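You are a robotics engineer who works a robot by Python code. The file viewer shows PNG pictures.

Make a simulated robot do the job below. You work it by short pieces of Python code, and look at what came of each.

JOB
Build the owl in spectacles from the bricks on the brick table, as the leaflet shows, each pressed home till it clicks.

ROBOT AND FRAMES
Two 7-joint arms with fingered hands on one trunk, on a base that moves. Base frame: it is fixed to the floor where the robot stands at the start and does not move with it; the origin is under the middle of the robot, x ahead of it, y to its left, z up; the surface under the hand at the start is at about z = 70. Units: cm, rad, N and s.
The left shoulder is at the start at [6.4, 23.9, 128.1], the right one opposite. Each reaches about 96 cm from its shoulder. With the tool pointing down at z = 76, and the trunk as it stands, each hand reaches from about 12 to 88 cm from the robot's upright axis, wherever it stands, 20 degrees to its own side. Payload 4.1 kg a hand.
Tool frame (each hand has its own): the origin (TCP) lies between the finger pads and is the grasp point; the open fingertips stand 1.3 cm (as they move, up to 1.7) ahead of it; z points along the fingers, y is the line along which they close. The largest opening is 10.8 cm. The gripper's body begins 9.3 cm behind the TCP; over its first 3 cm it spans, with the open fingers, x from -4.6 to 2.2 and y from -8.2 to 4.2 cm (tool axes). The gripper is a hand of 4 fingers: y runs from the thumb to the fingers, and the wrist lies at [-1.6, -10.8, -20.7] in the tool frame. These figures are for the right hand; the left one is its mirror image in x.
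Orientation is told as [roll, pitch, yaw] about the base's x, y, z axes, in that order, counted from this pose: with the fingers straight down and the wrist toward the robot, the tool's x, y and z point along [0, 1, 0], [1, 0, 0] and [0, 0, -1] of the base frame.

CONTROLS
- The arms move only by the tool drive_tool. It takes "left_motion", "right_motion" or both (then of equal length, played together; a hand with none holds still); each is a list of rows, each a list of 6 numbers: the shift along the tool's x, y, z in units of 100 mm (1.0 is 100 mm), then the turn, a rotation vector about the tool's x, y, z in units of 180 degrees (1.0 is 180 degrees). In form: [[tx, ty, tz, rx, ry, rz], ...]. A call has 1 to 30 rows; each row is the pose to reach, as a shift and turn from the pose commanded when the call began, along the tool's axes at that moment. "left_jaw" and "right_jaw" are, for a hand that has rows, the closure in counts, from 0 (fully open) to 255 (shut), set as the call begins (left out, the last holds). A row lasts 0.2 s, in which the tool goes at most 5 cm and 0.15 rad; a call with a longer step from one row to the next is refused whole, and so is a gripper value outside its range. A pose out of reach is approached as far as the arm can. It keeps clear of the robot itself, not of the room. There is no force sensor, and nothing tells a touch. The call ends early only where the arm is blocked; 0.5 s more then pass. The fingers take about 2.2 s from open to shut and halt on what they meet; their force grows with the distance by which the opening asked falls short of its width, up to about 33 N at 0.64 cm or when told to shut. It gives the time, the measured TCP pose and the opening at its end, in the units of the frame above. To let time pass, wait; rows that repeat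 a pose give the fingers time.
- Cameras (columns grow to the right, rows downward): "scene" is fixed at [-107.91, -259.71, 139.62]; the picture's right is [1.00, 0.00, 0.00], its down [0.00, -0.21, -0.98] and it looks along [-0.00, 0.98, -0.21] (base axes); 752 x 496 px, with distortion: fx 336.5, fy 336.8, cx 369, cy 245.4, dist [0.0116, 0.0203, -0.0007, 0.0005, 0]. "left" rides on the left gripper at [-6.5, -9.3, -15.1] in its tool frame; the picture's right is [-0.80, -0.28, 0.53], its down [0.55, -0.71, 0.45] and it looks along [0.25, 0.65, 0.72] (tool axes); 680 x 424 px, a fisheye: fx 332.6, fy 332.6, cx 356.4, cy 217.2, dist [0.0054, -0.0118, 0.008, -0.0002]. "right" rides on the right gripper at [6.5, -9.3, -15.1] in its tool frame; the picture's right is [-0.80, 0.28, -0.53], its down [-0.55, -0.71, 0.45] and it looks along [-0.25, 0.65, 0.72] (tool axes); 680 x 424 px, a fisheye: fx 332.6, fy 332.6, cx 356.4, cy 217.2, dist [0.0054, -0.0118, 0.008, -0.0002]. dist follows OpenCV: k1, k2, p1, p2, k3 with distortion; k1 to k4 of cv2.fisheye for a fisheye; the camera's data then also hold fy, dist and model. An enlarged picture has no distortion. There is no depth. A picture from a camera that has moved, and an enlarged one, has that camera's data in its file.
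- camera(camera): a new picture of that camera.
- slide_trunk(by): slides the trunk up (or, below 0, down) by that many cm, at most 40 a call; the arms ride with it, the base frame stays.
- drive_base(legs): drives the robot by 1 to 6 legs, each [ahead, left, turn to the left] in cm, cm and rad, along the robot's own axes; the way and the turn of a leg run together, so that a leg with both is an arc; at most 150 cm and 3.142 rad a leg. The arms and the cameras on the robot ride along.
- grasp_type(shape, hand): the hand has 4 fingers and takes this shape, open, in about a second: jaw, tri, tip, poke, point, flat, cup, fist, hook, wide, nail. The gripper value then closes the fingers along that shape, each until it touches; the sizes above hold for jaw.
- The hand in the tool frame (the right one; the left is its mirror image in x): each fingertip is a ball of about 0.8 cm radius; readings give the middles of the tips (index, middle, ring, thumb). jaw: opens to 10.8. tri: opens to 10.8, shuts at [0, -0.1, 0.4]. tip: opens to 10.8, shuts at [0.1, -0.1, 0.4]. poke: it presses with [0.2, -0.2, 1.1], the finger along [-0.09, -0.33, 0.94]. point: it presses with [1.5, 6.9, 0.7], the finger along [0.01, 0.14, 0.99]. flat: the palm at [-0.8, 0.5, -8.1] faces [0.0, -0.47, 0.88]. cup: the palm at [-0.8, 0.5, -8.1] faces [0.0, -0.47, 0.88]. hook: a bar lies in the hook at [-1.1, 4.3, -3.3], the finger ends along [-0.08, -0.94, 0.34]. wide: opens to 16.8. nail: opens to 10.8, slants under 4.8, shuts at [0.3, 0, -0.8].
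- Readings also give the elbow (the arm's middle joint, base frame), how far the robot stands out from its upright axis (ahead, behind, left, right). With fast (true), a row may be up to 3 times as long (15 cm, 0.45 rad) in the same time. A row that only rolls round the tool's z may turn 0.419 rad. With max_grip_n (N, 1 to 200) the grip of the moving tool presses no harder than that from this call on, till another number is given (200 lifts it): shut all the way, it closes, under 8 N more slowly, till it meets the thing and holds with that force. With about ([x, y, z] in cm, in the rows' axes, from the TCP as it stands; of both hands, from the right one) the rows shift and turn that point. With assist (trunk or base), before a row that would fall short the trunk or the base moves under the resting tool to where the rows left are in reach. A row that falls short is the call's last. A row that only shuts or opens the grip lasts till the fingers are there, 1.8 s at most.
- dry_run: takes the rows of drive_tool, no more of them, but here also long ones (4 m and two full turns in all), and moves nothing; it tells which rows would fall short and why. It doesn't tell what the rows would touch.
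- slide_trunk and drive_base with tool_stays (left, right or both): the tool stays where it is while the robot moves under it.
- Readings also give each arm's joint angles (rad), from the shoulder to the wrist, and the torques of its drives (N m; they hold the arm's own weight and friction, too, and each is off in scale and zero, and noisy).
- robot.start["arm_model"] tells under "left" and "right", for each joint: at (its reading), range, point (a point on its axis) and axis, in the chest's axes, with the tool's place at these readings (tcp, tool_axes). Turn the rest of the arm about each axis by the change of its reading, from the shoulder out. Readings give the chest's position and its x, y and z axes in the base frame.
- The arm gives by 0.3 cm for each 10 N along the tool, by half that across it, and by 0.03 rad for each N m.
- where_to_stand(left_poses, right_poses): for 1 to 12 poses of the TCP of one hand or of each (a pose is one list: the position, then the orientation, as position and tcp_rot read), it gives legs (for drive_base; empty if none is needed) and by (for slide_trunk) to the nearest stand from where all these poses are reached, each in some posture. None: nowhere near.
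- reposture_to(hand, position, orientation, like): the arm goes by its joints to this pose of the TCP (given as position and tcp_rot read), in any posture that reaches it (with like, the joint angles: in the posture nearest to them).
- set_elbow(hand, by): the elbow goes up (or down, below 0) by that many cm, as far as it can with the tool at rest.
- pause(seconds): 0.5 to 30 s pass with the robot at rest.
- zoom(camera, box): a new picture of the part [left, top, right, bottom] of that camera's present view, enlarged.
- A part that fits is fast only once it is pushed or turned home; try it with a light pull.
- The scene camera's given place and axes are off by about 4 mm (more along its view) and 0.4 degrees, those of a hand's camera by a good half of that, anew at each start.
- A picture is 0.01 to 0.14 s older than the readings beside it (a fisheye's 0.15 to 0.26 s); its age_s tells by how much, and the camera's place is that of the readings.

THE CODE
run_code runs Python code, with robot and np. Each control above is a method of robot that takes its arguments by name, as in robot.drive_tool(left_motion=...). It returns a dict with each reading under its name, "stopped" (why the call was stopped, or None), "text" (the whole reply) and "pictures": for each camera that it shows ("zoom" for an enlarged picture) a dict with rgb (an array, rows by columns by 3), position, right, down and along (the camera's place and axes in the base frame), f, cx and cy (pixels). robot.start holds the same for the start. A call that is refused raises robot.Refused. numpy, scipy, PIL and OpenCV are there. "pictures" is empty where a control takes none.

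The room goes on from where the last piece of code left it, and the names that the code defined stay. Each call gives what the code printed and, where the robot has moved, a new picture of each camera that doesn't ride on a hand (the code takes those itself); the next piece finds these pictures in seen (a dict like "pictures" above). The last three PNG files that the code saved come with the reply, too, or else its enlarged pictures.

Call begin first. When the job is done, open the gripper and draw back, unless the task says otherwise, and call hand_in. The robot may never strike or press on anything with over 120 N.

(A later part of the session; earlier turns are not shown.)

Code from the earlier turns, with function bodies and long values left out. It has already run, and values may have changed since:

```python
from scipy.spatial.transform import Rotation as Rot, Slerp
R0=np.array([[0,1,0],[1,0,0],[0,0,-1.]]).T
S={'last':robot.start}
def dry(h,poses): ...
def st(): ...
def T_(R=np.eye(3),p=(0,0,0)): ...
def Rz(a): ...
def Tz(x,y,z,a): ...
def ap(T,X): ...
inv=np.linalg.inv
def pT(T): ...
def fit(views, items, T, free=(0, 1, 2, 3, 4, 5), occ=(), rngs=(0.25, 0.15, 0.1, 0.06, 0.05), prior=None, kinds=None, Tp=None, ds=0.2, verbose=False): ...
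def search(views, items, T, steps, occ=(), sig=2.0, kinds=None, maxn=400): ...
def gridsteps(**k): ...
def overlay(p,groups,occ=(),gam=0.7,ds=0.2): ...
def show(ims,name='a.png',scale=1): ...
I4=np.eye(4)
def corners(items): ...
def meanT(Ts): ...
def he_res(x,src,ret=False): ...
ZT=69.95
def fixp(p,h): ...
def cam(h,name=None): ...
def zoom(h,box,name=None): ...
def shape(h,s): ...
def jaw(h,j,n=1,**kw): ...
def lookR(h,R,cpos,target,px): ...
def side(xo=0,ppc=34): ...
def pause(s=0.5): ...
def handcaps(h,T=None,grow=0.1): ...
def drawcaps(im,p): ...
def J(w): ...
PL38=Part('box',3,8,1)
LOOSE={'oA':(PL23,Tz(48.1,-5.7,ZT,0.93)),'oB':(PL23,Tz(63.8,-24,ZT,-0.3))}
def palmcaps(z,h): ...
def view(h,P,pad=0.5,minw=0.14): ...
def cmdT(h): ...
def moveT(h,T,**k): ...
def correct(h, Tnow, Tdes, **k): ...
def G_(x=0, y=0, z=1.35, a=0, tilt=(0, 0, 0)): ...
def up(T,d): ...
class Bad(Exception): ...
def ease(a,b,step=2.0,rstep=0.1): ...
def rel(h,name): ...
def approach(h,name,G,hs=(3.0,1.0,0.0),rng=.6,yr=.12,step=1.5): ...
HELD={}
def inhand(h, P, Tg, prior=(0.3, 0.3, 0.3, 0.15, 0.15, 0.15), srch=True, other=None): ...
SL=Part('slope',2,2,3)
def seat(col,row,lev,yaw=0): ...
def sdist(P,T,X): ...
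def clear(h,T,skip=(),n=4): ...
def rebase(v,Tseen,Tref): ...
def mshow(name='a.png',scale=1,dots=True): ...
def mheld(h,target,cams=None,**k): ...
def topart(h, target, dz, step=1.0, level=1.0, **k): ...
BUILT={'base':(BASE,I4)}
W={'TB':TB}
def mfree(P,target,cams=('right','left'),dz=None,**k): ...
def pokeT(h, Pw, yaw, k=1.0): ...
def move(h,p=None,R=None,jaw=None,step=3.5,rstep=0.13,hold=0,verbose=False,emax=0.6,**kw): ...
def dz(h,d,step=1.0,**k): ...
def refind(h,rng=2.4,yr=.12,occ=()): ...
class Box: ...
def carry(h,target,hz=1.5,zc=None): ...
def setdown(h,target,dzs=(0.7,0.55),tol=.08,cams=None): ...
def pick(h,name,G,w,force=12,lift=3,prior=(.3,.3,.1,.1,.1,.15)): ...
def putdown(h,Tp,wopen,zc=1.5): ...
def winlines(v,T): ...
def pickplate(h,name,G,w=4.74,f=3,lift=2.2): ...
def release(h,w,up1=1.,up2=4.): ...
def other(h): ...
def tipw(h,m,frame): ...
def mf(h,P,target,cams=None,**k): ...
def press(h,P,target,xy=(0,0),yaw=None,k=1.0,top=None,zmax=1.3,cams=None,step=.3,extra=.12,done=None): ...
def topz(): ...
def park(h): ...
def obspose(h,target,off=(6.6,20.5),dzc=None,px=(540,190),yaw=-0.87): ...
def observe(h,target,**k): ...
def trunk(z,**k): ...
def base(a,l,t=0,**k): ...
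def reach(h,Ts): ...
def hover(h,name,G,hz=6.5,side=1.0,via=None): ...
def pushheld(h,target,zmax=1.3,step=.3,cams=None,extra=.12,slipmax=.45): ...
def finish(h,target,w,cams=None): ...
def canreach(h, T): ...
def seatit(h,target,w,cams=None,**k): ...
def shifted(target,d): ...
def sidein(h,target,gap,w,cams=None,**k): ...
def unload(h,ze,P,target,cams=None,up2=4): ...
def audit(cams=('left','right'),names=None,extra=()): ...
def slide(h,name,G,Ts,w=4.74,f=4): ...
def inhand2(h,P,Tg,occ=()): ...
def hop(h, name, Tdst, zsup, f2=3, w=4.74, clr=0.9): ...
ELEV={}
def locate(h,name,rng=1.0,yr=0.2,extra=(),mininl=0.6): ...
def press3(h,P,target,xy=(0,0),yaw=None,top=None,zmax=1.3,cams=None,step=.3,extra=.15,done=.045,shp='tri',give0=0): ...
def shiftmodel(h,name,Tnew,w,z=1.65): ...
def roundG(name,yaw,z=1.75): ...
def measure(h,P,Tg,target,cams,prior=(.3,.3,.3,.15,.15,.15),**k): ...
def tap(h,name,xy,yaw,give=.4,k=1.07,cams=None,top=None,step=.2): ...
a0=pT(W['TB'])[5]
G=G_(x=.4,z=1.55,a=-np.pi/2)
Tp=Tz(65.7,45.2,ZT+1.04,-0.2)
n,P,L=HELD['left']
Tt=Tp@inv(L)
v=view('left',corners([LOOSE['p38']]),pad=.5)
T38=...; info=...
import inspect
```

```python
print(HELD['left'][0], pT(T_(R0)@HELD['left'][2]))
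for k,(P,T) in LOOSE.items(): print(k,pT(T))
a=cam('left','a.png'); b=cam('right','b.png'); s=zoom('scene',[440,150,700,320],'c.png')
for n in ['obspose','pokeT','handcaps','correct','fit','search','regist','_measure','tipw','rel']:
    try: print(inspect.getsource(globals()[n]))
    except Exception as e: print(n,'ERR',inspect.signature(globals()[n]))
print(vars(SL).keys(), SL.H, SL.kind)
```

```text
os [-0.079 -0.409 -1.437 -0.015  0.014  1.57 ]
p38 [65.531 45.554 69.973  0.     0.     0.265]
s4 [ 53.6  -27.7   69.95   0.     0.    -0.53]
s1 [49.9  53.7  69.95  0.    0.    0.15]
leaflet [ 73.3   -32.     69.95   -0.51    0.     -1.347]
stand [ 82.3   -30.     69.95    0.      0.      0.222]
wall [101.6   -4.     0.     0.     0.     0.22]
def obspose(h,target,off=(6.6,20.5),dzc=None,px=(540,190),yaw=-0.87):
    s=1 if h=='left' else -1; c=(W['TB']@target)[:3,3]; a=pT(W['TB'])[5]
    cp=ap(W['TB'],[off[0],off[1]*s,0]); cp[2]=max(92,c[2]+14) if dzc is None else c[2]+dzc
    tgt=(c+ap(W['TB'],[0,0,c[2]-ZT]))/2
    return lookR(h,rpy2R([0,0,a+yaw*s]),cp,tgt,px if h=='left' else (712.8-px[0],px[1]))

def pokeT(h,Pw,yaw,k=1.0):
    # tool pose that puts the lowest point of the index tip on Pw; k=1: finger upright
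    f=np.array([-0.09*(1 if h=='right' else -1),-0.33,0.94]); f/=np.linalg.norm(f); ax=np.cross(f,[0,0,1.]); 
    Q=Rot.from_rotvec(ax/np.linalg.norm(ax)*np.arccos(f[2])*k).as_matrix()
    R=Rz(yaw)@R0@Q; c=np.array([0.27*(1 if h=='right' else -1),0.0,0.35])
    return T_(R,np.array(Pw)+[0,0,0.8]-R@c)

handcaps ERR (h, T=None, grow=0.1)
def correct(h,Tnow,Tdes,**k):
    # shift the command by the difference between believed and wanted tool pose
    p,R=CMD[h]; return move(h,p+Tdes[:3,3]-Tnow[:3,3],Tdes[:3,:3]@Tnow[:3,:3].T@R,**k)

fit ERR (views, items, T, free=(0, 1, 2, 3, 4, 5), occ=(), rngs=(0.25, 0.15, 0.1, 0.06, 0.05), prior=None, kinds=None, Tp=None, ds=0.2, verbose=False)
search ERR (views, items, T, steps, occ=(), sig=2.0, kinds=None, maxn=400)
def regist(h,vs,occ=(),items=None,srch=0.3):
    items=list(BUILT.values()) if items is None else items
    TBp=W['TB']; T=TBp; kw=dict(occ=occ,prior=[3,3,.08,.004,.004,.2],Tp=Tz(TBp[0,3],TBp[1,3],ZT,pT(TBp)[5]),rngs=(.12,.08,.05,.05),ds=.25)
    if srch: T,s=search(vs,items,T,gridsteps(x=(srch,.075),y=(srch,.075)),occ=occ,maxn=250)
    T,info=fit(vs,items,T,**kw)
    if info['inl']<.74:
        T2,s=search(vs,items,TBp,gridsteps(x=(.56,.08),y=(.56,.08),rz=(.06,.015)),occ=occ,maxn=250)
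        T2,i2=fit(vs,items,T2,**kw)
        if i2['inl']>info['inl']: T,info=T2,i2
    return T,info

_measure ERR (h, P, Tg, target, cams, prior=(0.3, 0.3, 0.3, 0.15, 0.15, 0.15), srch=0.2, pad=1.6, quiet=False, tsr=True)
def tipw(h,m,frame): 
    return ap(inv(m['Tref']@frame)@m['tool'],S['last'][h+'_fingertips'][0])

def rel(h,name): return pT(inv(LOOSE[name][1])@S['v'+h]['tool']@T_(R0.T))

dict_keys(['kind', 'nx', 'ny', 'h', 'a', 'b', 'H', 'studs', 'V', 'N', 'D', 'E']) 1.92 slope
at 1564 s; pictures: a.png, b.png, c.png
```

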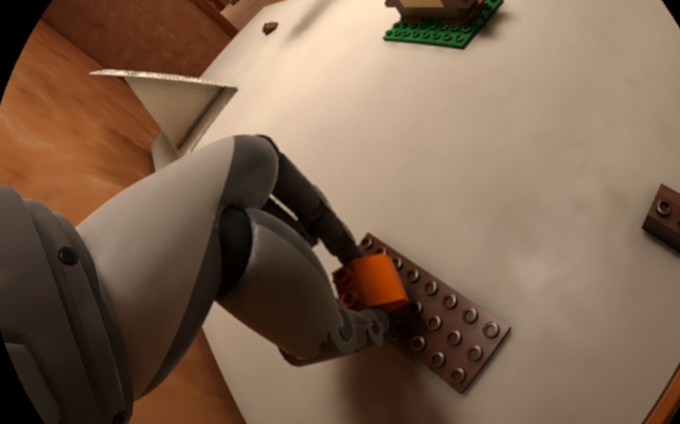

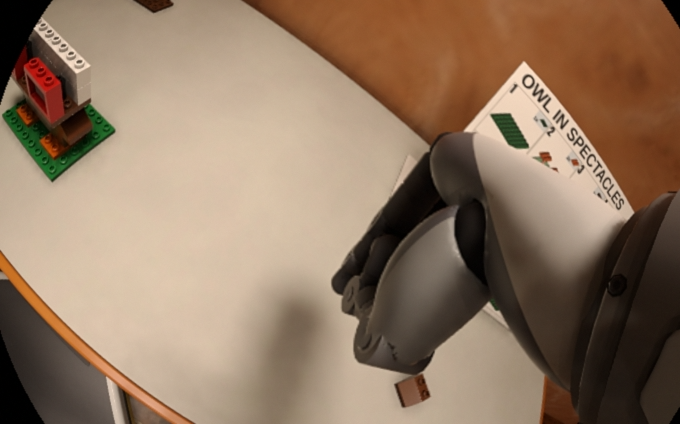

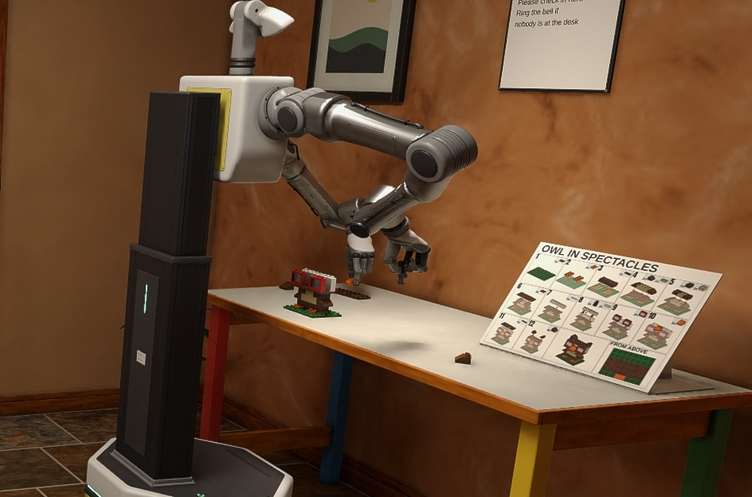

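```python
print(SL.a,SL.b,SL.H,SL.studs)
print(np.unique(np.round(SL.V,2),axis=0)[:60] if np.ndim(SL.V)==2 else [np.round(v,2) for v in SL.V])
for n,(P,L) in BUILT.items(): print(n,P.kind,P.nx,P.ny,P.H,pT(L))
print(pT(seat(3.5,.5,12,0)),pT(seat(3.5,2,18,0)),pT(seat(0.5,2.5,19,np.pi/2)))
z=zoom('scene',[600,228,696,290],'a.png')
z=zoom('scene',[605,252,660,286],'b.png')
```

```text
1.57 1.57 1.92 [[ 0.8 -0.8]
 [ 0.8  0.8]]
[[-1.57 -1.57  0.  ]
 [-1.57 -1.57  0.64]
 [-1.57  1.57  0.  ]
 [-1.57  1.57  0.64]
 [ 0.   -1.57  1.92]
 [ 0.    1.57  1.92]
 [ 1.57 -1.57  0.  ]
 [ 1.57 -1.57  1.92]
 [ 1.57  1.57  0.  ]
 [ 1.57  1.57  1.92]]
base box 6 8 0.64 [0. 0. 0. 0. 0. 0.]
oA box 3 2 0.64 [-0.8  -3.2   0.64  0.    0.    0.  ]
oB box 3 2 0.64 [-0.8   3.2   0.64  0.    0.    0.  ]
b26 box 2 6 1.92 [0.   0.   1.28 0.   0.   0.  ]
t24 box 2 4 1.92 [0.  0.  3.2 0.  0.  0. ]
s2 slope 2 2 1.92 [ 0.    -4.8    3.2    0.     0.     1.571]
s3 slope 2 2 1.92 [ 0.     4.8    3.2    0.     0.    -1.571]
t22 box 2 2 1.92 [0.   0.   5.12 0.   0.   0.  ]
bB box 2 2 1.92 [ 0.   -3.2   5.12  0.    0.    0.  ]
bA box 2 2 1.92 [0.   3.2  5.12 0.   0.   0.  ]
pA box 3 4 0.64 [-0.8  -3.2   7.04  0.    0.    0.  ]
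pB box 3 4 0.64 [-0.8   3.2   7.04  0.    0.    0.  ]
w18 box 1 8 1.92 [0.8  0.   7.68 0.   0.   0.  ]
rA round 1 1 1.92 [-0.8  -4.    7.68  0.    0.    0.  ]
rB round 1 1 1.92 [-0.8   4.    7.68  0.    0.    0.  ]
wA box 1 4 1.92 [ 0.8 -3.2  9.6  0.   0.   0. ]
wB box 1 4 1.92 [0.8 3.2 9.6 0.  0.  0. ]
gB box 1 3 3.84 [-2.4   4.    7.68  0.    0.    0.  ]
gA box 1 3 3.84 [-2.4  -4.    7.68  0.    0.    0.  ]
[-3.2   0.    7.68  0.    0.    0.  ] [-0.8   0.   11.52  0.    0.    0.  ] [ 0.     4.8   12.16   0.     0.     1.571]
at 1564 s; pictures: a.png, b.png
```

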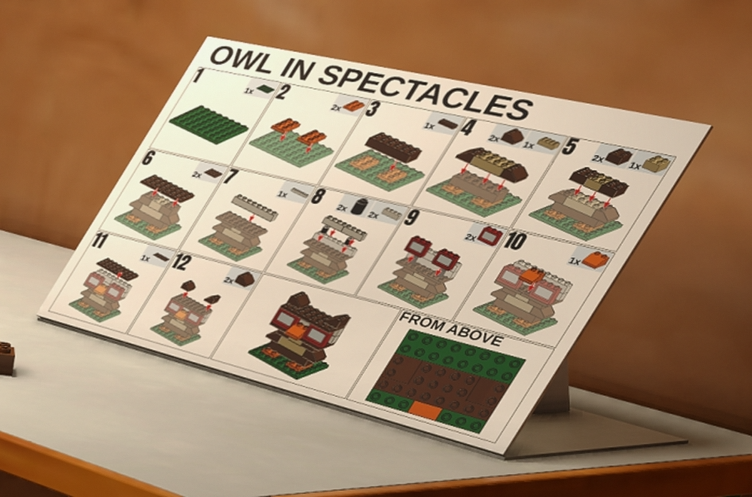

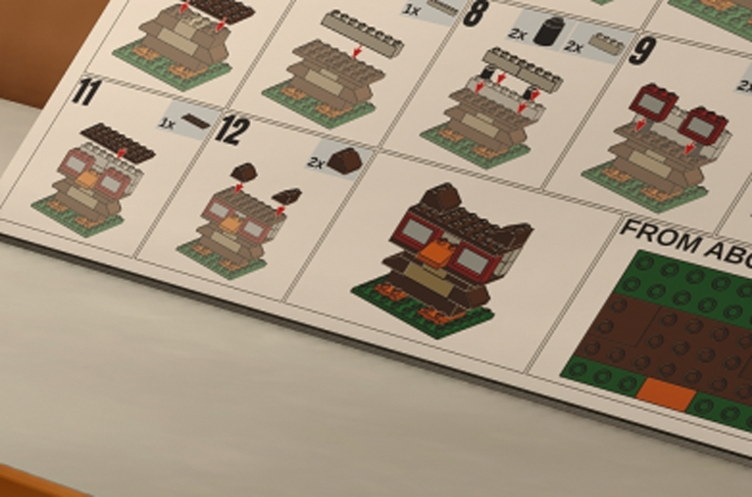

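```python
h='left'
P38,T0=LOOSE['p38']
v=view(h,corners([(P38,T0)]),pad=2.5)
occ=[(SL,v['tool']@HELD[h][2])]
T,s=search([v],[(P38,I4)],Tz(T0[0,3],T0[1,3],ZT,pT(T0)[5]),gridsteps(x=(2.4,.12),y=(2.4,.12),rz=(.2,.04)),maxn=200,occ=occ)
T,info=fit([v],[(P38,I4)],T,free=(0,1,2,5),occ=occ,prior=[9,9,.05,1,1,1],rngs=(.15,.1,.06,.05))
print(pT(T),info)
print(pT(v['tool']@HELD[h][2]))
show([overlay(v,[[(P38,T)],occ])])
```

```text
[65.29  45.938 69.901  0.     0.     0.256] {'n': 537, 'inl': 0.47, 'rms': 0.0157, 'sd': array([0.007, 0.011, 0.033, 0.002])}
[65.891 45.225 73.296 -0.003 -0.003 -0.204]
at 1564 s; pictures: a.png
```

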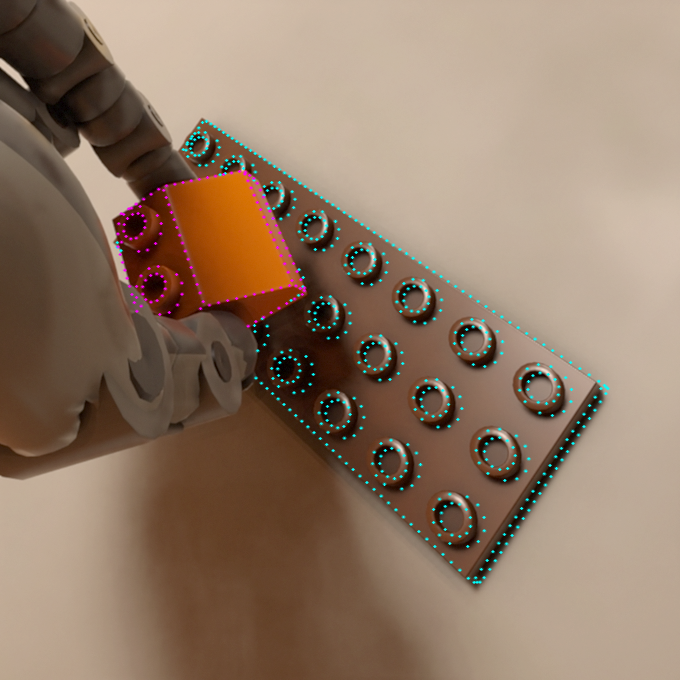

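```python
best=[]
for dzz in (-.4,-.2,0,.2,.4):
    T1=up(T,dzz)
    T1,s=search([v],[(P38,I4)],T1,gridsteps(x=(.6,.06),y=(.6,.06),rz=(.03,.015)),maxn=300,occ=occ)
    T1,info=fit([v],[(P38,I4)],T1,occ=occ,prior=[9,9,.5,.02,.02,1],rngs=(.15,.1,.06,.05))
    print(dzz,pT(T1),info['n'],info['inl']); best.append((info['inl'],T1))
T1=max(best,key=lambda a:a[0])[1]
show([overlay(v,[[(P38,T1)],occ])])
```

```text
-0.4 [65.343 45.793 69.881 -0.004  0.002  0.251] 527 0.82
-0.2 [65.343 45.794 69.882 -0.004  0.002  0.251] 527 0.82
0 [65.342 45.794 69.883 -0.004  0.002  0.251] 527 0.82
0.2 [65.342 45.795 69.884 -0.004  0.002  0.251] 527 0.82
0.4 [65.284 46.017 70.252  0.015 -0.     0.256] 529 0.6
at 1564 s; pictures: a.png
```

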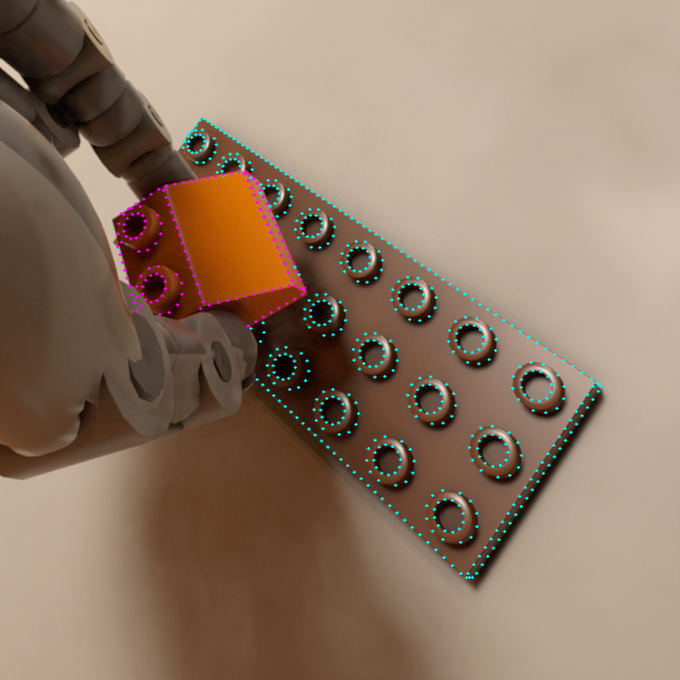

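```python
LOOSE['p38']=(P38,Tz(T1[0,3],T1[1,3],ZT,pT(T1)[5]))
print(S['last']['left_fingertips'])
for c in handcaps('left',np.eye(4)): print([np.round(x,2) for x in c])
tg=seat(3.5,.5,12,0)
def Gbeak(roll,x=-.95,z=.55,pitch=0):
    R=Rot.from_rotvec([0,-roll,0]).as_matrix()@Rot.from_rotvec([pitch,0,0]).as_matrix()@Rz(-np.pi/2)@R0
    return T_(R,np.array([x,0,z])-R[:,2]*.35)
for r in (20,30,40,50,60):
    G=Gbeak(np.radians(r)); Tt=W['TB']@tg@G
    print(r,G[:3,2].round(2),G[:3,0].round(2),clear('left',Tt,n=5))
    print('   cam',ap(G,[-6.5,-9.3,-15.1]).round(1),'wrist',ap(G,[1.6,-10.8,-20.7]).round(1))
```

```text
[[-0.09, 1.99, 0.4], [0.92, -0.19, -6.37], [2.7, -0.52, -7.1], [0.08, -2.37, 0.11]]
[array([ 0.08, -2.37,  0.11]), np.float64(0.95)]
[array([ 0.08, -2.64, -0.39]), np.float64(0.98)]
[array([ 0.08, -2.92, -0.89]), np.float64(1.02)]
[array([ 0.08, -3.2 , -1.39]), np.float64(1.05)]
[array([ 0.08, -3.47, -1.89]), np.float64(1.08)]
[array([ 0.08, -3.47, -1.89]), np.float64(1.08)]
[array([ 0.15, -3.61, -2.48]), np.float64(1.13)]
[array([ 0.22, -3.74, -3.06]), np.float64(1.19)]
[array([ 0.29, -3.88, -3.64]), np.float64(1.24)]
[array([ 0.36, -4.02, -4.23]), np.float64(1.29)]
[array([ 0.43, -4.15, -4.82]), np.float64(1.35)]
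[array([ 0.5 , -4.29, -5.4 ]), np.float64(1.4)]
[array([ 0.5 , -4.29, -5.4 ]), np.float64(1.4)]
[array([ 0.5 , -3.93, -6.27]), np.float64(1.57)]
[array([ 0.5 , -3.56, -7.13]), np.float64(1.73)]
[array([ 0.5, -3.2, -8. ]), np.float64(1.9)]
[array([ 0.5, -3.2, -8. ]), np.float64(1.9)]
[array([ 0.5, -3.2, -9.5]), np.float64(2.0)]
[array([  0.5,  -3.2, -11. ]), np.float64(2.1)]
[array([-0.09,  1.99,  0.4 ]), np.float64(0.9)]
[array([-0.09,  2.36, -0.03]), np.float64(0.9)]
[array([-0.09,  2.72, -0.47]), np.float64(0.9)]
[array([-0.09,  3.09, -0.9 ]), np.float64(0.9)]
[array([-0.09,  3.09, -0.9 ]), np.float64(0.9)]
[array([-0.09,  3.26, -1.37]), np.float64(0.92)]
[array([-0.09,  3.42, -1.83]), np.float64(0.93)]
[array([-0.09,  3.59, -2.3 ]), np.float64(0.95)]
[array([-0.09,  3.76, -2.77]), np.float64(0.97)]
[array([-0.09,  3.92, -3.23]), np.float64(0.98)]
[array([-0.09,  4.09, -3.7 ]), np.float64(1.0)]
[array([-0.09,  4.09, -3.7 ]), np.float64(1.0)]
[array([-0.22,  3.99, -4.27]), np.float64(1.01)]
[array([-0.36,  3.89, -4.83]), np.float64(1.02)]
[array([-0.49,  3.79, -5.4 ]), np.float64(1.03)]
[array([-0.63,  3.69, -5.97]), np.float64(1.04)]
[array([-0.76,  3.6 , -6.53]), np.float64(1.06)]
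[array([-0.9,  3.5, -7.1]), np.float64(1.07)]
[array([-1.03,  3.4 , -7.67]), np.float64(1.08)]
[array([-1.17,  3.3 , -8.23]), np.float64(1.09)]
[array([-1.3,  3.2, -8.8]), np.float64(1.1)]
[array([ 0.92, -0.19, -6.37]), np.float64(0.9)]
[array([ 0.92,  0.08, -5.8 ]), np.float64(0.9)]
[array([ 0.92,  0.34, -5.24]), np.float64(0.9)]
[array([ 0.92,  0.61, -4.67]), np.float64(0.9)]
[array([ 0.92,  0.61, -4.67]), np.float64(0.9)]
[array([ 0.92,  1.09, -4.64]), np.float64(0.92)]
[array([ 0.92,  1.58, -4.6 ]), np.float64(0.93)]
[array([ 0.92,  2.06, -4.57]), np.float64(0.95)]
[array([ 0.92,  2.54, -4.54]), np.float64(0.97)]
[array([ 0.92,  3.03, -4.5 ]), np.float64(0.98)]
[array([ 0.92,  3.51, -4.47]), np.float64(1.0)]
[array([ 0.92,  3.51, -4.47]), np.float64(1.0)]
[array([ 0.92,  3.47, -5.01]), np.float64(1.01)]
[array([ 0.92,  3.43, -5.55]), np.float64(1.03)]
[array([ 0.91,  3.39, -6.09]), np.float64(1.04)]
[array([ 0.91,  3.36, -6.64]), np.float64(1.05)]
[array([ 0.91,  3.32, -7.18]), np.float64(1.06)]
[array([ 0.9 ,  3.28, -7.72]), np.float64(1.08)]
[array([ 0.9 ,  3.24, -8.26]), np.float64(1.09)]
[array([ 0.9,  3.2, -8.8]), np.float64(1.1)]
[array([ 2.7 , -0.52, -7.1 ]), np.float64(0.9)]
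[array([ 2.7 , -0.25, -6.53]), np.float64(0.9)]
[array([ 2.7 ,  0.01, -5.97]), np.float64(0.9)]
[array([ 2.7 ,  0.28, -5.4 ]), np.float64(0.9)]
[array([ 2.7 ,  0.28, -5.4 ]), np.float64(0.9)]
[array([ 2.7 ,  0.76, -5.37]), np.float64(0.92)]
[array([ 2.7 ,  1.25, -5.33]), np.float64(0.93)]
[array([ 2.7 ,  1.73, -5.3 ]), np.float64(0.95)]
[array([ 2.7 ,  2.21, -5.27]), np.float64(0.97)]
[array([ 2.7 ,  2.7 , -5.23]), np.float64(0.98)]
[array([ 2.7 ,  3.18, -5.2 ]), np.float64(1.0)]
[array([ 2.7 ,  3.18, -5.2 ]), np.float64(1.0)]
[array([ 2.72,  3.18, -5.8 ]), np.float64(1.02)]
[array([ 2.73,  3.19, -6.4 ]), np.float64(1.03)]
[array([ 2.75,  3.19, -7.  ]), np.float64(1.05)]
[array([ 2.77,  3.19, -7.6 ]), np.float64(1.07)]
[array([ 2.78,  3.2 , -8.2 ]), np.float64(1.08)]
[array([ 2.8,  3.2, -8.8]), np.float64(1.1)]
[array([ 0.,  3., -9.]), np.float64(1.4)]
[array([ 0.  ,  2.25, -9.38]), np.float64(1.52)]
[array([ 0.  ,  1.5 , -9.75]), np.float64(1.65)]
[array([  0.  ,   0.75, -10.12]), np.float64(1.78)]
[array([  0. ,   0. , -10.5]), np.float64(1.9)]
[array([  0.  ,  -0.75, -10.88]), np.float64(2.02)]
[array([  0.  ,  -1.5 , -11.25]), np.float64(2.15)]
[array([  0.  ,  -2.25, -11.62]), np.float64(2.28)]
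[array([  0.,  -3., -12.]), np.float64(2.4)]
[array([  0.,  -3., -12.]), np.float64(2.4)]
[array([  0.22,  -4.  , -13.  ]), np.float64(2.6)]
[array([  0.43,  -5.  , -14.  ]), np.float64(2.8)]
[array([  0.65,  -6.  , -15.  ]), np.float64(3.0)]
[array([  0.87,  -7.  , -16.  ]), np.float64(3.2)]
[array([  1.08,  -8.  , -17.  ]), np.float64(3.4)]
[array([  1.3,  -9. , -18. ]), np.float64(3.6)]
[array([ 2.6,  3. , -9. ]), np.float64(1.4)]
[array([ 2.6 ,  2.25, -9.38]), np.float64(1.52)]
[array([ 2.6 ,  1.5 , -9.75]), np.float64(1.65)]
[array([  2.6 ,   0.75, -10.12]), np.float64(1.78)]
[array([  2.6,   0. , -10.5]), np.float64(1.9)]
[array([  2.6 ,  -0.75, -10.88]), np.float64(2.02)]
[array([  2.6 ,  -1.5 , -11.25]), np.float64(2.15)]
[array([  2.6 ,  -2.25, -11.62]), np.float64(2.28)]
[array([  2.6,  -3. , -12. ]), np.float64(2.4)]
20 [ 0.34  0.   -0.94] [0.94 0.   0.34] [(0.14, 'M:gB'), (0.25, 'M:gA'), (0.35, 'M:pA'), (0.42, 'M:pB'), (2.07, 'M:bB')]
   cam [-12.3   9.3  12.8] wrist [-6.6 10.8 20.9]
30 [ 0.5   0.   -0.87] [0.87 0.   0.5 ] [(0.18, 'M:gB'), (0.23, 'M:gA'), (0.33, 'M:pA'), (0.45, 'M:pB'), (2.05, 'M:bB')]
   cam [-14.3   9.3  10.7] wrist [-10.1  10.8  19.6]
40 [ 0.64  0.   -0.77] [0.77 0.   0.64] [(0.22, 'M:gA'), (0.22, 'M:gB'), (0.31, 'M:pA'), (0.48, 'M:pB'), (2.04, 'M:bB')]
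   cam [-15.9   9.3   8.2] wrist [-13.3  10.8  17.7]
50 [ 0.77  0.   -0.64] [0.64 0.   0.77] [(0.2, 'M:gA'), (0.26, 'M:gB'), (0.3, 'M:pA'), (0.5, 'M:pB'), (2.02, 'M:bB')]
   cam [-17.    9.3   5.5] wrist [-16.   10.8  15.3]
60 [ 0.87  0.   -0.5 ] [0.5  0.   0.87] [(0.18, 'M:gA'), (0.28, 'M:pA'), (0.3, 'M:gB'), (0.52, 'M:pB'), (2.0, 'M:bB')]
   cam [-17.6   9.3   2.6] wrist [-18.4  10.8  12.5]
at 1564 s; pictures: none, as the robot has not moved
```

```python
h='left'
T38=LOOSE['p38'][1]
Tp=T38@Tz(-1.75,-4.0,1.04,0)
n,P,L=HELD[h]; Tt=Tp@inv(L); print(pT(Tp),clear(h,Tt))
reach(h,[up(Tt,2),up(Tt,-.3)])
moveT(h,up(Tt,2.2),step=2); moveT(h,up(Tt,.7),step=1); pause()
L,im=inhand(h,P,L); HELD[h]=(n,P,L)
v=view(h,corners([(P38,T38)]),pad=.8); occ=[(SL,v['tool']@L)]
T1,s=search([v],[(P38,I4)],T38,gridsteps(x=(.3,.06),y=(.3,.06),z=(.15,.15),rz=(.015,.015)),maxn=300,occ=occ)
T1,info=fit([v],[(P38,I4)],T1,occ=occ,prior=[9,9,.5,.01,.01,1],rngs=(.15,.1,.06,.05))
print(pT(T1),info['n'],info['inl'],'slope in plate',pT(inv(T1)@v['tool']@L))
show([overlay(v,[[(P38,T1)],occ])])
```

```text
[64.641 41.484 70.99   0.     0.     0.251] [(0.21, 'p38'), (1.25, 'table'), (13.63, 's1'), (16.1, 'wall')]
inhand [-0.158 -0.46  -1.365 -0.001  0.019  1.555] {'n': 142, 'inl': 0.96, 'rms': 0.008, 'sd': array([0.03 , 0.057, 0.077, 0.013, 0.014, 0.009])}
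[65.334 45.792 70.045 -0.    -0.002  0.251] 422 0.86 slope in plate [-1.747 -3.948  1.606  0.007  0.006 -0.021]
at 1567 s; pictures: scene, a.png
```

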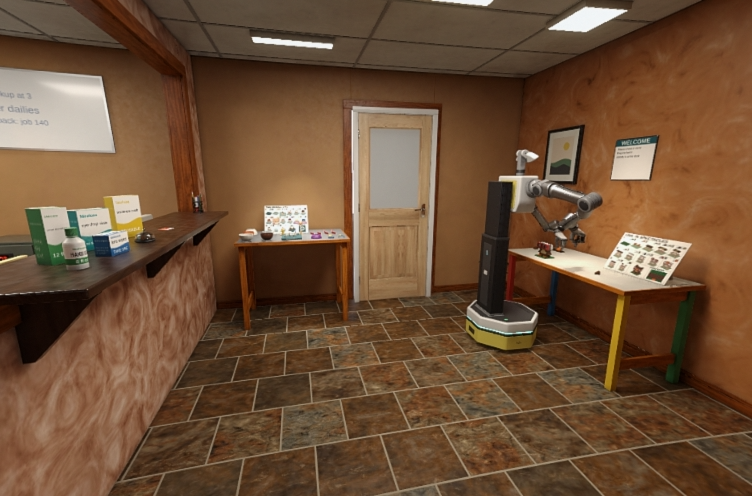

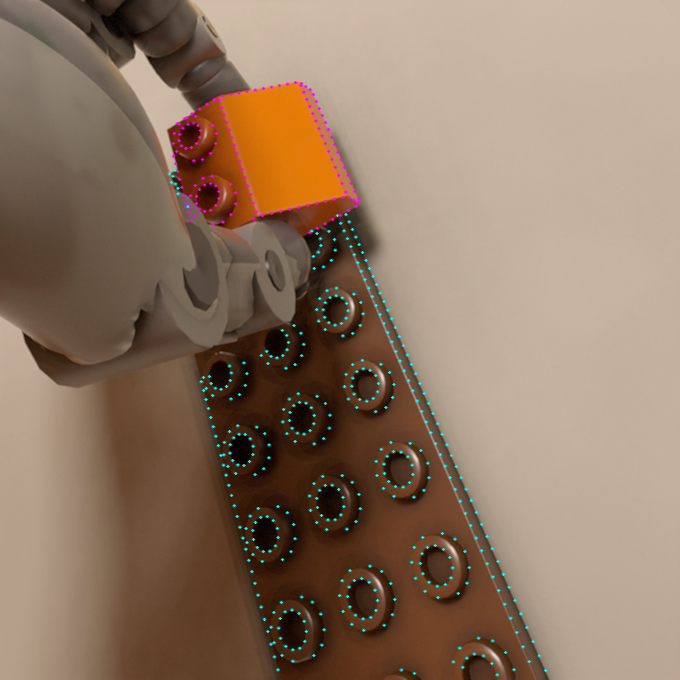

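```python
dz(h,-.62,.25); pause()
print(jaw(h,J(4.6))); pause()
n,P,L=HELD.pop(h); LOOSE[n]=(P,Tp); ELEV['os']=(.1,.03)
dz(h,1.5,.7); dz(h,2,1.5); pause()
im=locate(h,'os',.5,.12); show([im]); print(pT(inv(T38)@LOOSE['os'][1]))
```

```text
(4.61, array([[-0.01,  3.01,  0.43],
       [ 0.86, -0.41, -5.23],
       [ 2.73, -0.77, -6.1 ],
       [ 0.3 , -3.12,  0.31]]))
os [64.762 41.455 71.007 -0.     0.011  0.228] 157 1.0 0.0083
[-1.64  -4.058  1.057 -0.     0.011 -0.023]
at 1573 s; pictures: scene, a.png
```

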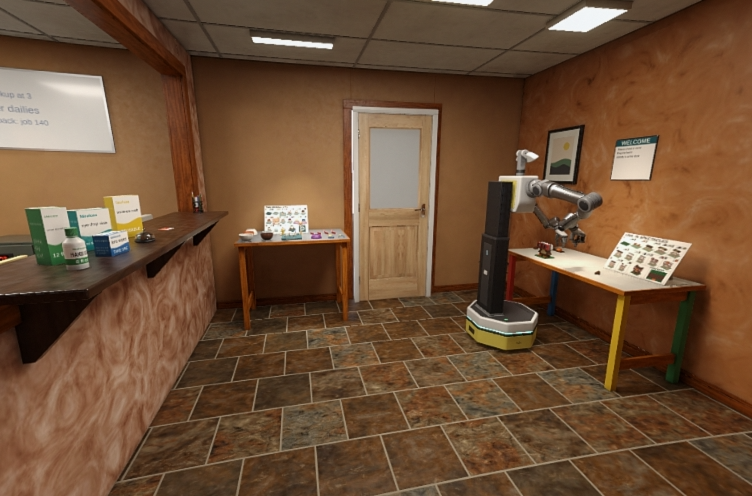

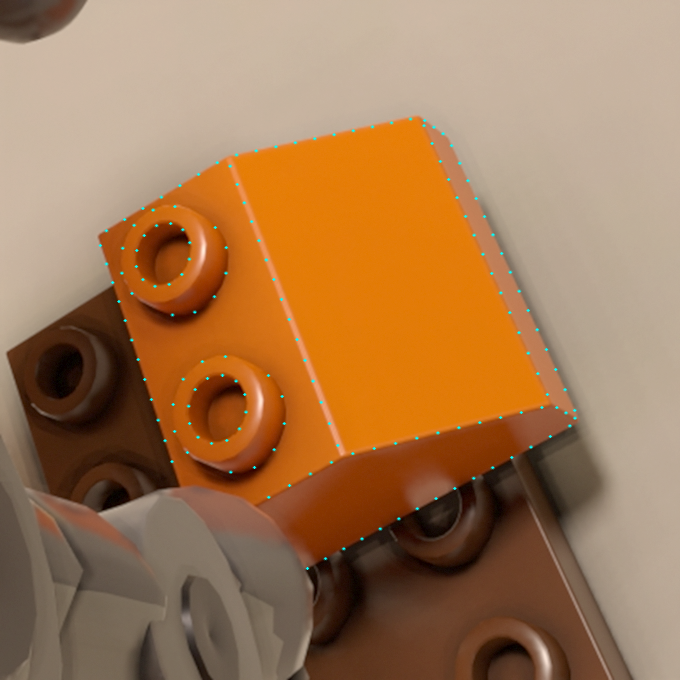

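```python
def Gbeak(roll,x=-.95,z=.62,d=(-.22,4.55,.2),m=(.05,-.1,.32)):
    d=np.array(d)/np.linalg.norm(d); ax=np.cross(d,[0,1,0]); Q=Rot.from_rotvec(ax/np.linalg.norm(ax)*np.arccos(d[1])).as_matrix()
    R=Rot.from_rotvec([0,-roll,0]).as_matrix()@Rz(-np.pi/2)@R0@Q
    return T_(R,np.array([x,0,z])-R@np.array(m))
def handgap(Tl,Tr):
    a=handcaps('left',Tl); b=handcaps('right',Tr)
    A=np.array([c[0] for c in a]); B=np.array([c[0] for c in b]); ra=np.array([c[1] for c in a]); rb=np.array([c[1] for c in b])
    D=np.linalg.norm(A[:,None]-B[None],axis=2)-ra[:,None]-rb[None]; i,j=np.unravel_index(D.argmin(),D.shape)
    cl=ap(Tl,[-6.5,-9.3,-15.1]); cr=ap(Tr,[6.5,-9.3,-15.1])
    return round(D.min(),2),ap(inv(Tl),A[i]).round(1),ap(inv(Tr),B[j]).round(1),'camL-R %.1f camR-L %.1f cams %.1f'%((np.linalg.norm(B-cl,axis=1)-rb).min(),(np.linalg.norm(A-cr,axis=1)-ra).min(),np.linalg.norm(cl-cr))
print(S['last']['right_fingertips'])
tg=seat(3.5,.5,12,0); am=pT(W['TB'])[5]
for r in (40,45,50):
    G=Gbeak(np.radians(r)); Tl=W['TB']@tg@G; Tk=LOOSE['os'][1]@G
    print(r,'pick',clear('left',Tk,skip=['os']),'cam',ap(Tk,[-6.5,-9.3,-15.1]).round(1))
    print('  ',dry('left',[(up(Tk,5)[:3,3],Tk[:3,:3]),(Tk[:3,3],Tk[:3,:3]),(up(Tk,12)[:3,3],Tk[:3,:3]),(up(Tl,6)[:3,3]+[-4,0,0],Tl[:3,:3]),(Tl[:3,3],Tl[:3,:3])])[:400])
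    for yw in (1.0,1.3,1.57):
        Tr=pokeT('right',ap(W['TB']@tg,[.8,0,2.25]),am+yw,1.07)
        print('    ',yw,handgap(Tl,Tr),clear('right',Tr,n=3))
for yw in (1.0,1.3,1.57):
    Tr=pokeT('right',ap(W['TB']@tg,[.8,0,2.25]),am+yw,1.07); print(yw,canreach('right',Tr))
```

```text
[[0.27, -0.1, 0.36], [-0.95, -0.38, -5.08], [-2.66, -0.78, -5.97], [0.58, -0.42, -4.34]]
40 pick [(-0.16, 'p38'), (0.81, 'table'), (5.5, 's1'), (14.77, 'M:base')] cam [47.1 47.2 78.8]
   every row is in reach
left fingertips at the last pose, as now bent (base frame): [[38.9, 19.0, 78.2], [35.4, 22.1, 82.8], [36.0, 22.8, 84.6], [37.9, 25.0, 78.1]]
     1.0 (np.float64(-0.74), array([ 2.7,  2.9, -4.1]), array([ 0. , -2.8, -3.3]), 'camL-R 18.5 camR-L 9.0 cams 20.8') [(0.44, 'M:gA'), (0.65, 'M:gB'), (1.39, 'M:wB')]
     1.3 (np.float64(0.19), array([ 2.7,  2.9, -4.1]), array([ 0.1, -1.8, -3.3]), 'camL-R 18.5 camR-L 10.1 cams 24.5') [(0.07, 'M:gA'), (0.59, 'M:gB'), (1.47, 'M:wB')]
     1.57 (np.float64(0.92), array([ 2.7,  2.9, -4.1]), array([ 0.3, -1.4, -3.6]), 'camL-R 18.4 camR-L 11.4 cams 27.5') [(0.1, 'M:gA'), (0.56, 'M:gB'), (1.37, 'M:wA')]
45 pick [(-0.14, 'p38'), (0.82, 'table'), (4.68, 's1'), (14.03, 'M:base')] cam [46.6 47.  77.5]
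   every row is in reach
left fingertips at the last pose, as now bent (base frame): [[38.9, 19.0, 78.2], [35.0, 22.0, 82.5], [35.5, 22.7, 84.4], [37.9, 25.0, 78.1]]
     1.0 (np.float64(-0.41), array([ 2.7,  2.9, -4.1]), array([ 0. , -2.8, -3.3]), 'camL-R 18.9 camR-L 8.8 cams 21.4') [(0.44, 'M:gA'), (0.65, 'M:gB'), (1.39, 'M:wB')]
     1.3 (np.float64(0.63), array([ 2.7,  2.9, -4.1]), array([ 0.1, -1.8, -3.3]), 'camL-R 19.0 camR-L 10.1 cams 25.1') [(0.07, 'M:gA'), (0.59, 'M:gB'), (1.47, 'M:wB')]
     1.57 (np.float64(1.39), array([ 2.7,  2.9, -4.1]), array([ 0.3, -1.4, -3.6]), 'camL-R 18.8 camR-L 11.6 cams 28.1') [(0.1, 'M:gA'), (0.56, 'M:gB'), (1.37, 'M:wA')]
50 pick [(-0.13, 'p38'), (0.84, 'table'), (3.97, 's1'), (13.33, 'M:base')] cam [46.1 46.9 76.1]
   every row is in reach
left fingertips at the last pose, as now bent (base frame): [[38.9, 19.0, 78.2], [34.6, 22.0, 82.2], [35.0, 22.6, 84.1], [37.9, 25.0, 78.1]]
     1.0 (np.float64(-0.06), array([ 2.7,  2.9, -4.1]), array([-0. , -3.2, -3.8]), 'camL-R 19.3 camR-L 8.7 cams 22.1') [(0.44, 'M:gA'), (0.65, 'M:gB'), (1.39, 'M:wB')]
     1.3 (np.float64(1.08), array([ 2.7,  2.9, -4.1]), array([ 0.1, -1.8, -3.3]), 'camL-R 19.3 camR-L 10.2 cams 25.8') [(0.07, 'M:gA'), (0.59, 'M:gB'), (1.47, 'M:wB')]
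     1.57 (np.float64(1.85), array([ 2.7,  2.9, -4.1]), array([ 0.3, -1.4, -3.6]), 'camL-R 19.2 camR-L 12.0 cams 28.8') [(0.1, 'M:gA'), (0.56, 'M:gB'), (1.37, 'M:wA')]
1.0 every row is in reach
1.3 every row is in reach
1.57 every row is in reach
at 1573 s; pictures: scene
```

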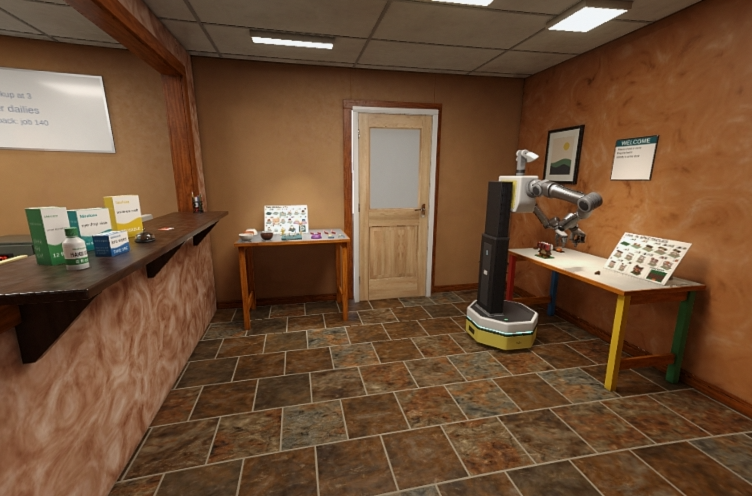

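```python
shape('right','point'); pause(1); print(S['last']['right_fingertips'])
def pointT(h,Pw,yaw,lean=0.):
    s=1 if h=='right' else -1; c=np.array(S['tippt'])
    f=np.array([0.01*s,0.14+lean,0.99]); f/=np.linalg.norm(f); ax=np.cross(f,[0,0,1.])
    Q=Rot.from_rotvec(ax/np.linalg.norm(ax)*np.arccos(f[2])).as_matrix()
    R=Rz(yaw)@R0@Q
    return T_(R,np.array(Pw)+[0,0,0.8]-R@c)
S['tippt']=S['last']['right_fingertips'][0]
G=Gbeak(np.radians(45)); Tl=W['TB']@tg@G
for yw in (0.7,1.0,1.3,1.57):
    Tr=pointT('right',ap(W['TB']@tg,[.8,0,2.25]),am+yw)
    print('    ',yw,handgap(Tl,Tr),clear('right',Tr,n=3),canreach('right',Tr))
a=cam('right','a.png'); z=zoom('scene',[560,215,610,260],'b.png')
```

```text
[[1.38, 6.3, 0.25], [-1.08, -0.85, -5.9], [-2.71, -1.11, -6.68], [1.1, 3.38, -2.76]]
     0.7 (np.float64(-0.41), array([ 2.7,  1.9, -4.2]), array([ 1.1,  3.4, -2.8]), 'camL-R 18.1 camR-L 10.9 cams 20.3') [(0.71, 'M:gB'), (0.83, 'M:gA'), (1.47, 'M:wB')] right hand would fall short: row 1 (row 1: joint 3, 4 at its end (1 is at the shoulder); short by 15.6 cm and 0.314 rad; another posture of the arm reaches the last pose;
     1.0 (np.float64(0.1), array([ 2.7,  2.4, -4.2]), array([ 1.1,  3.4, -2.8]), 'camL-R 18.8 camR-L 12.1 cams 23.5') [(0.66, 'M:gB'), (0.83, 'M:gA'), (1.53, 'M:wB')] every row is in reach
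     1.3 (np.float64(0.75), array([ 2.7,  2.9, -4.1]), array([ 1.1,  3.4, -2.8]), 'camL-R 18.6 camR-L 13.0 cams 26.7') [(0.63, 'M:gB'), (0.83, 'M:gA'), (1.6, 'M:wA')] every row is in reach
     1.57 (np.float64(1.32), array([ 2.7, -0. , -4.3]), array([ 1.4,  6.5, -2.7]), 'camL-R 18.4 camR-L 14.2 cams 29.4') [(0.62, 'M:gB'), (0.83, 'M:gA'), (1.63, 'M:wA')] every row is in reach
at 1576 s; pictures: scene, a.png, b.png
```

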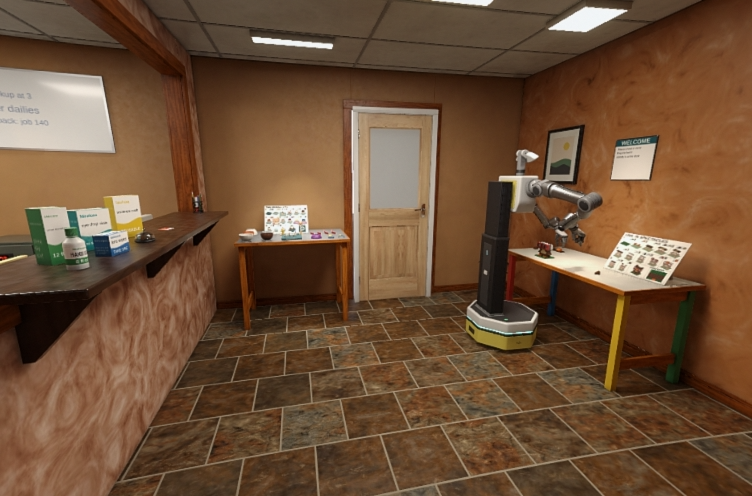

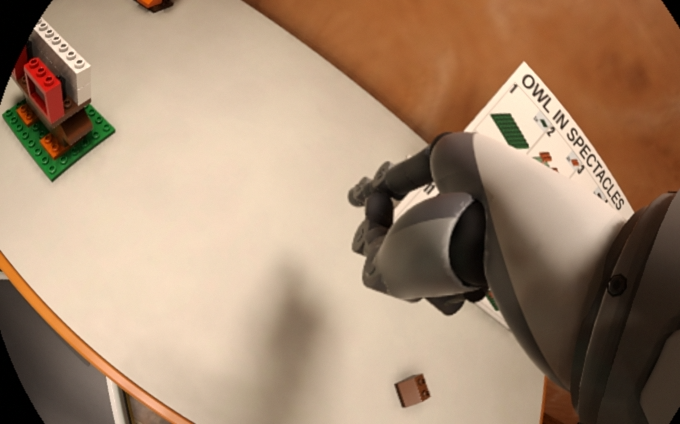

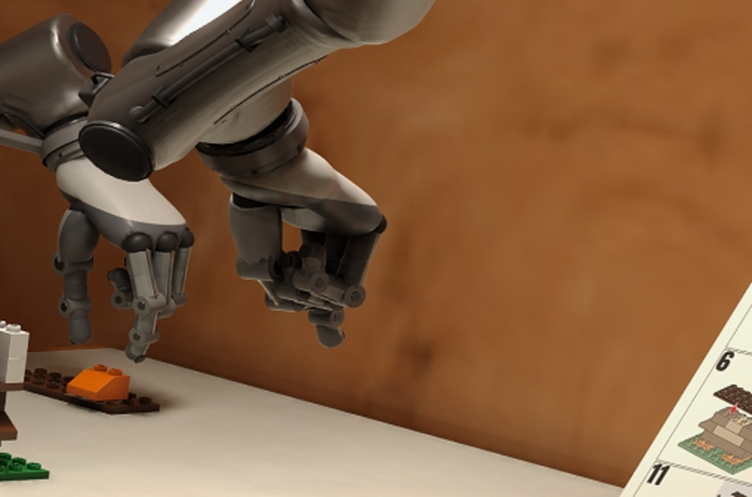

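```python
shape('right','jaw'); pause(1); shape('right','point'); pause(1); print(S['last']['right_fingertips'])
S['tippt']=S['last']['right_fingertips'][0]
for yw in (1.0,1.3,1.57):
    Tr=pointT('right',ap(W['TB']@tg,[.8,0,2.25]),am+yw)
    print('    ',yw,handgap(Tl,Tr),clear('right',Tr,n=3),canreach('right',Tr))
a=cam('right','a.png'); z=zoom('scene',[560,215,610,260],'b.png')
```

```text
[[1.37, 6.46, 0.26], [-1.09, -0.77, -5.93], [-2.74, -1.0, -6.7], [1.11, 3.41, -2.79]]
     1.0 (np.float64(0.03), array([ 2.7,  2.9, -4.1]), array([ 1.1,  3.4, -2.8]), 'camL-R 18.8 camR-L 12.2 cams 23.6') [(0.66, 'M:gB'), (0.83, 'M:gA'), (1.53, 'M:wB')] every row is in reach
     1.3 (np.float64(0.7), array([ 2.7,  2.9, -4.1]), array([ 1.1,  3.4, -2.8]), 'camL-R 18.6 camR-L 13.1 cams 26.8') [(0.63, 'M:gB'), (0.83, 'M:gA'), (1.6, 'M:wA')] every row is in reach
     1.57 (np.float64(1.32), array([ 2.7, -0. , -4.3]), array([ 1.4,  6.6, -2.7]), 'camL-R 18.4 camR-L 14.3 cams 29.5') [(0.62, 'M:gB'), (0.83, 'M:gA'), (1.63, 'M:wA')] every row is in reach
at 1580 s; pictures: scene, a.png, b.png
```

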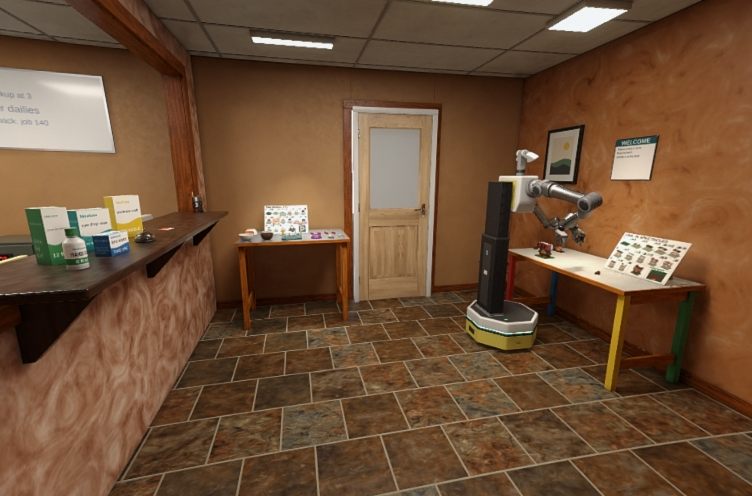

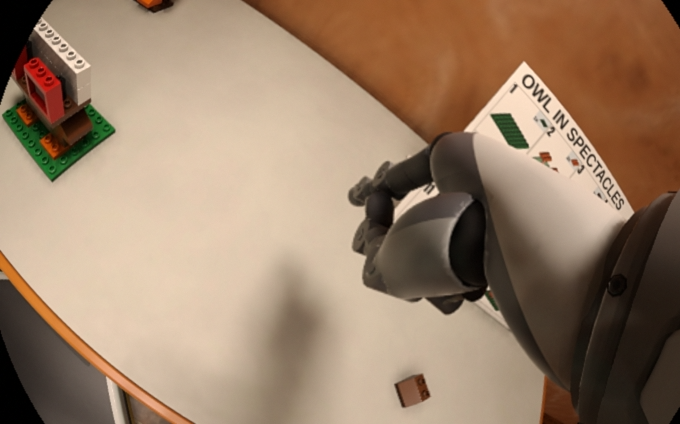

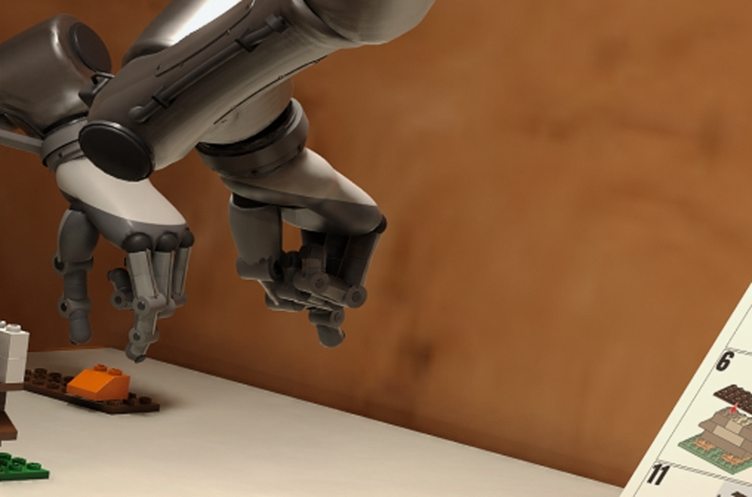

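```python
h='left'
GB=Gbeak(np.radians(47),x=-.93,z=.62)
Tk=LOOSE['os'][1]@GB
reach(h,[up(Tk,5),up(Tk,-.3)])
dz(h,2,1.5); moveT(h,up(Tk,5),step=2); moveT(h,up(Tk,3),step=1.5); pause()
im=locate(h,'os',.6,.1); print(rel(h,'os')); print(ap(inv(LOOSE['os'][1])@S['vleft']['tool'],np.array(S['last']['left_fingertips'])[[0,3]]))
show([im]); z=zoom('scene',[525,215,595,265],'b.png'); st()
```

```text
os [64.688 41.438 71.091  0.     0.015  0.219] 157 0.94 0.0133
[-1.085 -0.18   3.736  0.825 -0.069 -1.562]
[[-0.751 -3.2    3.646]
 [-0.679  2.937  3.531]]
left [63.67 40.98 74.79] [ 0.809 -0.069 -1.342] q [ 0.384  0.749 -1.066  1.393 -0.712  0.042  0.51 ] elb [20.06, 63.45, 102.43] w 4.65
right [ 47.13 -10.08  86.61] [ 0.003 -0.003  0.3  ] q [ 0.319  1.431 -1.442  2.435 -0.264 -0.981  1.679] elb [30.45, -44.44, 121.97] w 0.03
chest [6.26, 13.25, 129.22] [5.79, 13.35, 0.176]
at 1586 s; pictures: scene, a.png, b.png
```

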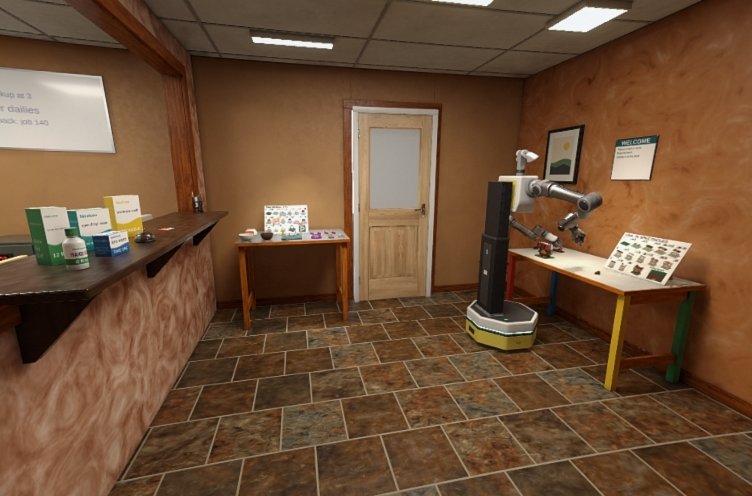

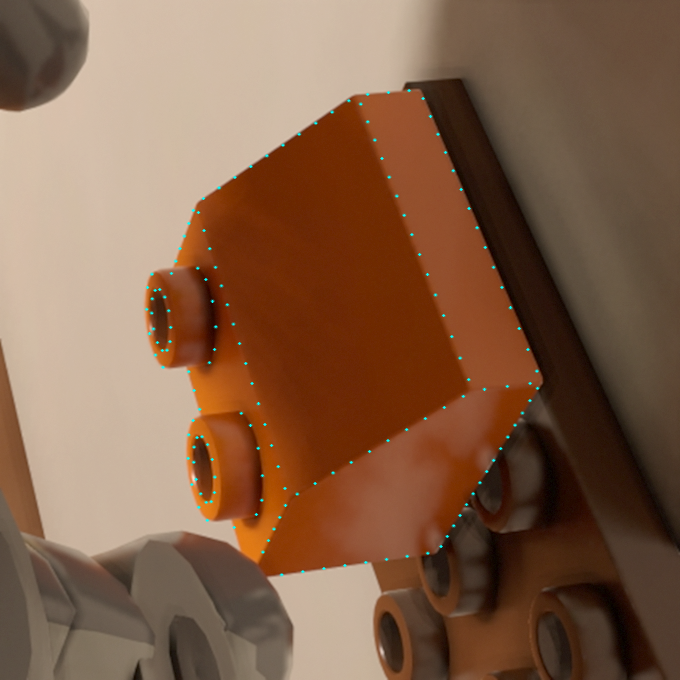

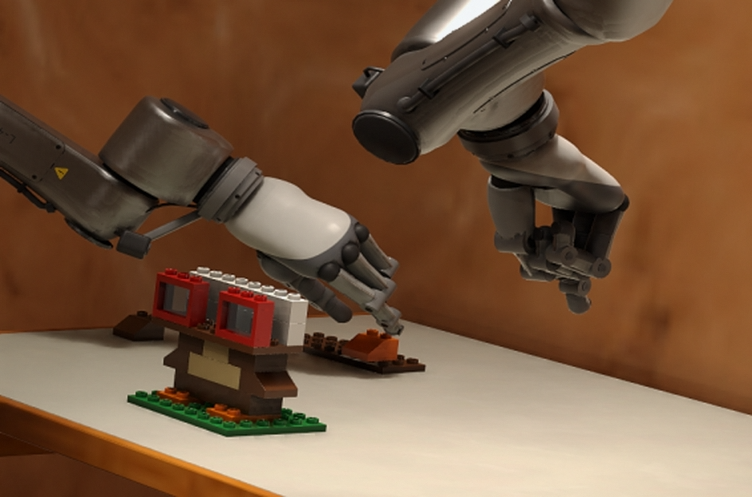

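```python
im=approach(h,'os',GB,hs=(1.2,0.0,0.0),rng=.3,yr=.04)
print(ap(inv(LOOSE['os'][1])@S['vleft']['tool'],np.array(S['last']['left_fingertips'])[[0,3]]))
show([im]); z=zoom('scene',[525,215,595,265],'b.png')
```

```text
os [64.629 41.458 71.112  0.002  0.017  0.218] 157 0.96 0.0125
os [64.652 41.58  71.037  0.003  0.017  0.226] 140 0.92 0.0131
  rel [-1.18  -0.1    1.951  0.824 -0.072 -1.577]
os [64.817 41.492 71.037  0.007  0.023  0.227] 68 0.96 0.0112
  rel [-1.321 -0.133  0.811  0.822 -0.065 -1.578]
os [64.941 41.382 71.078  0.004  0.026  0.222] 73 0.93 0.0115
  rel [-1.32   0.006  0.855  0.824 -0.06  -1.565]
[[-0.993 -3.014  0.737]
 [-0.908  3.124  0.677]]
at 1590 s; pictures: scene, a.png, b.png
```

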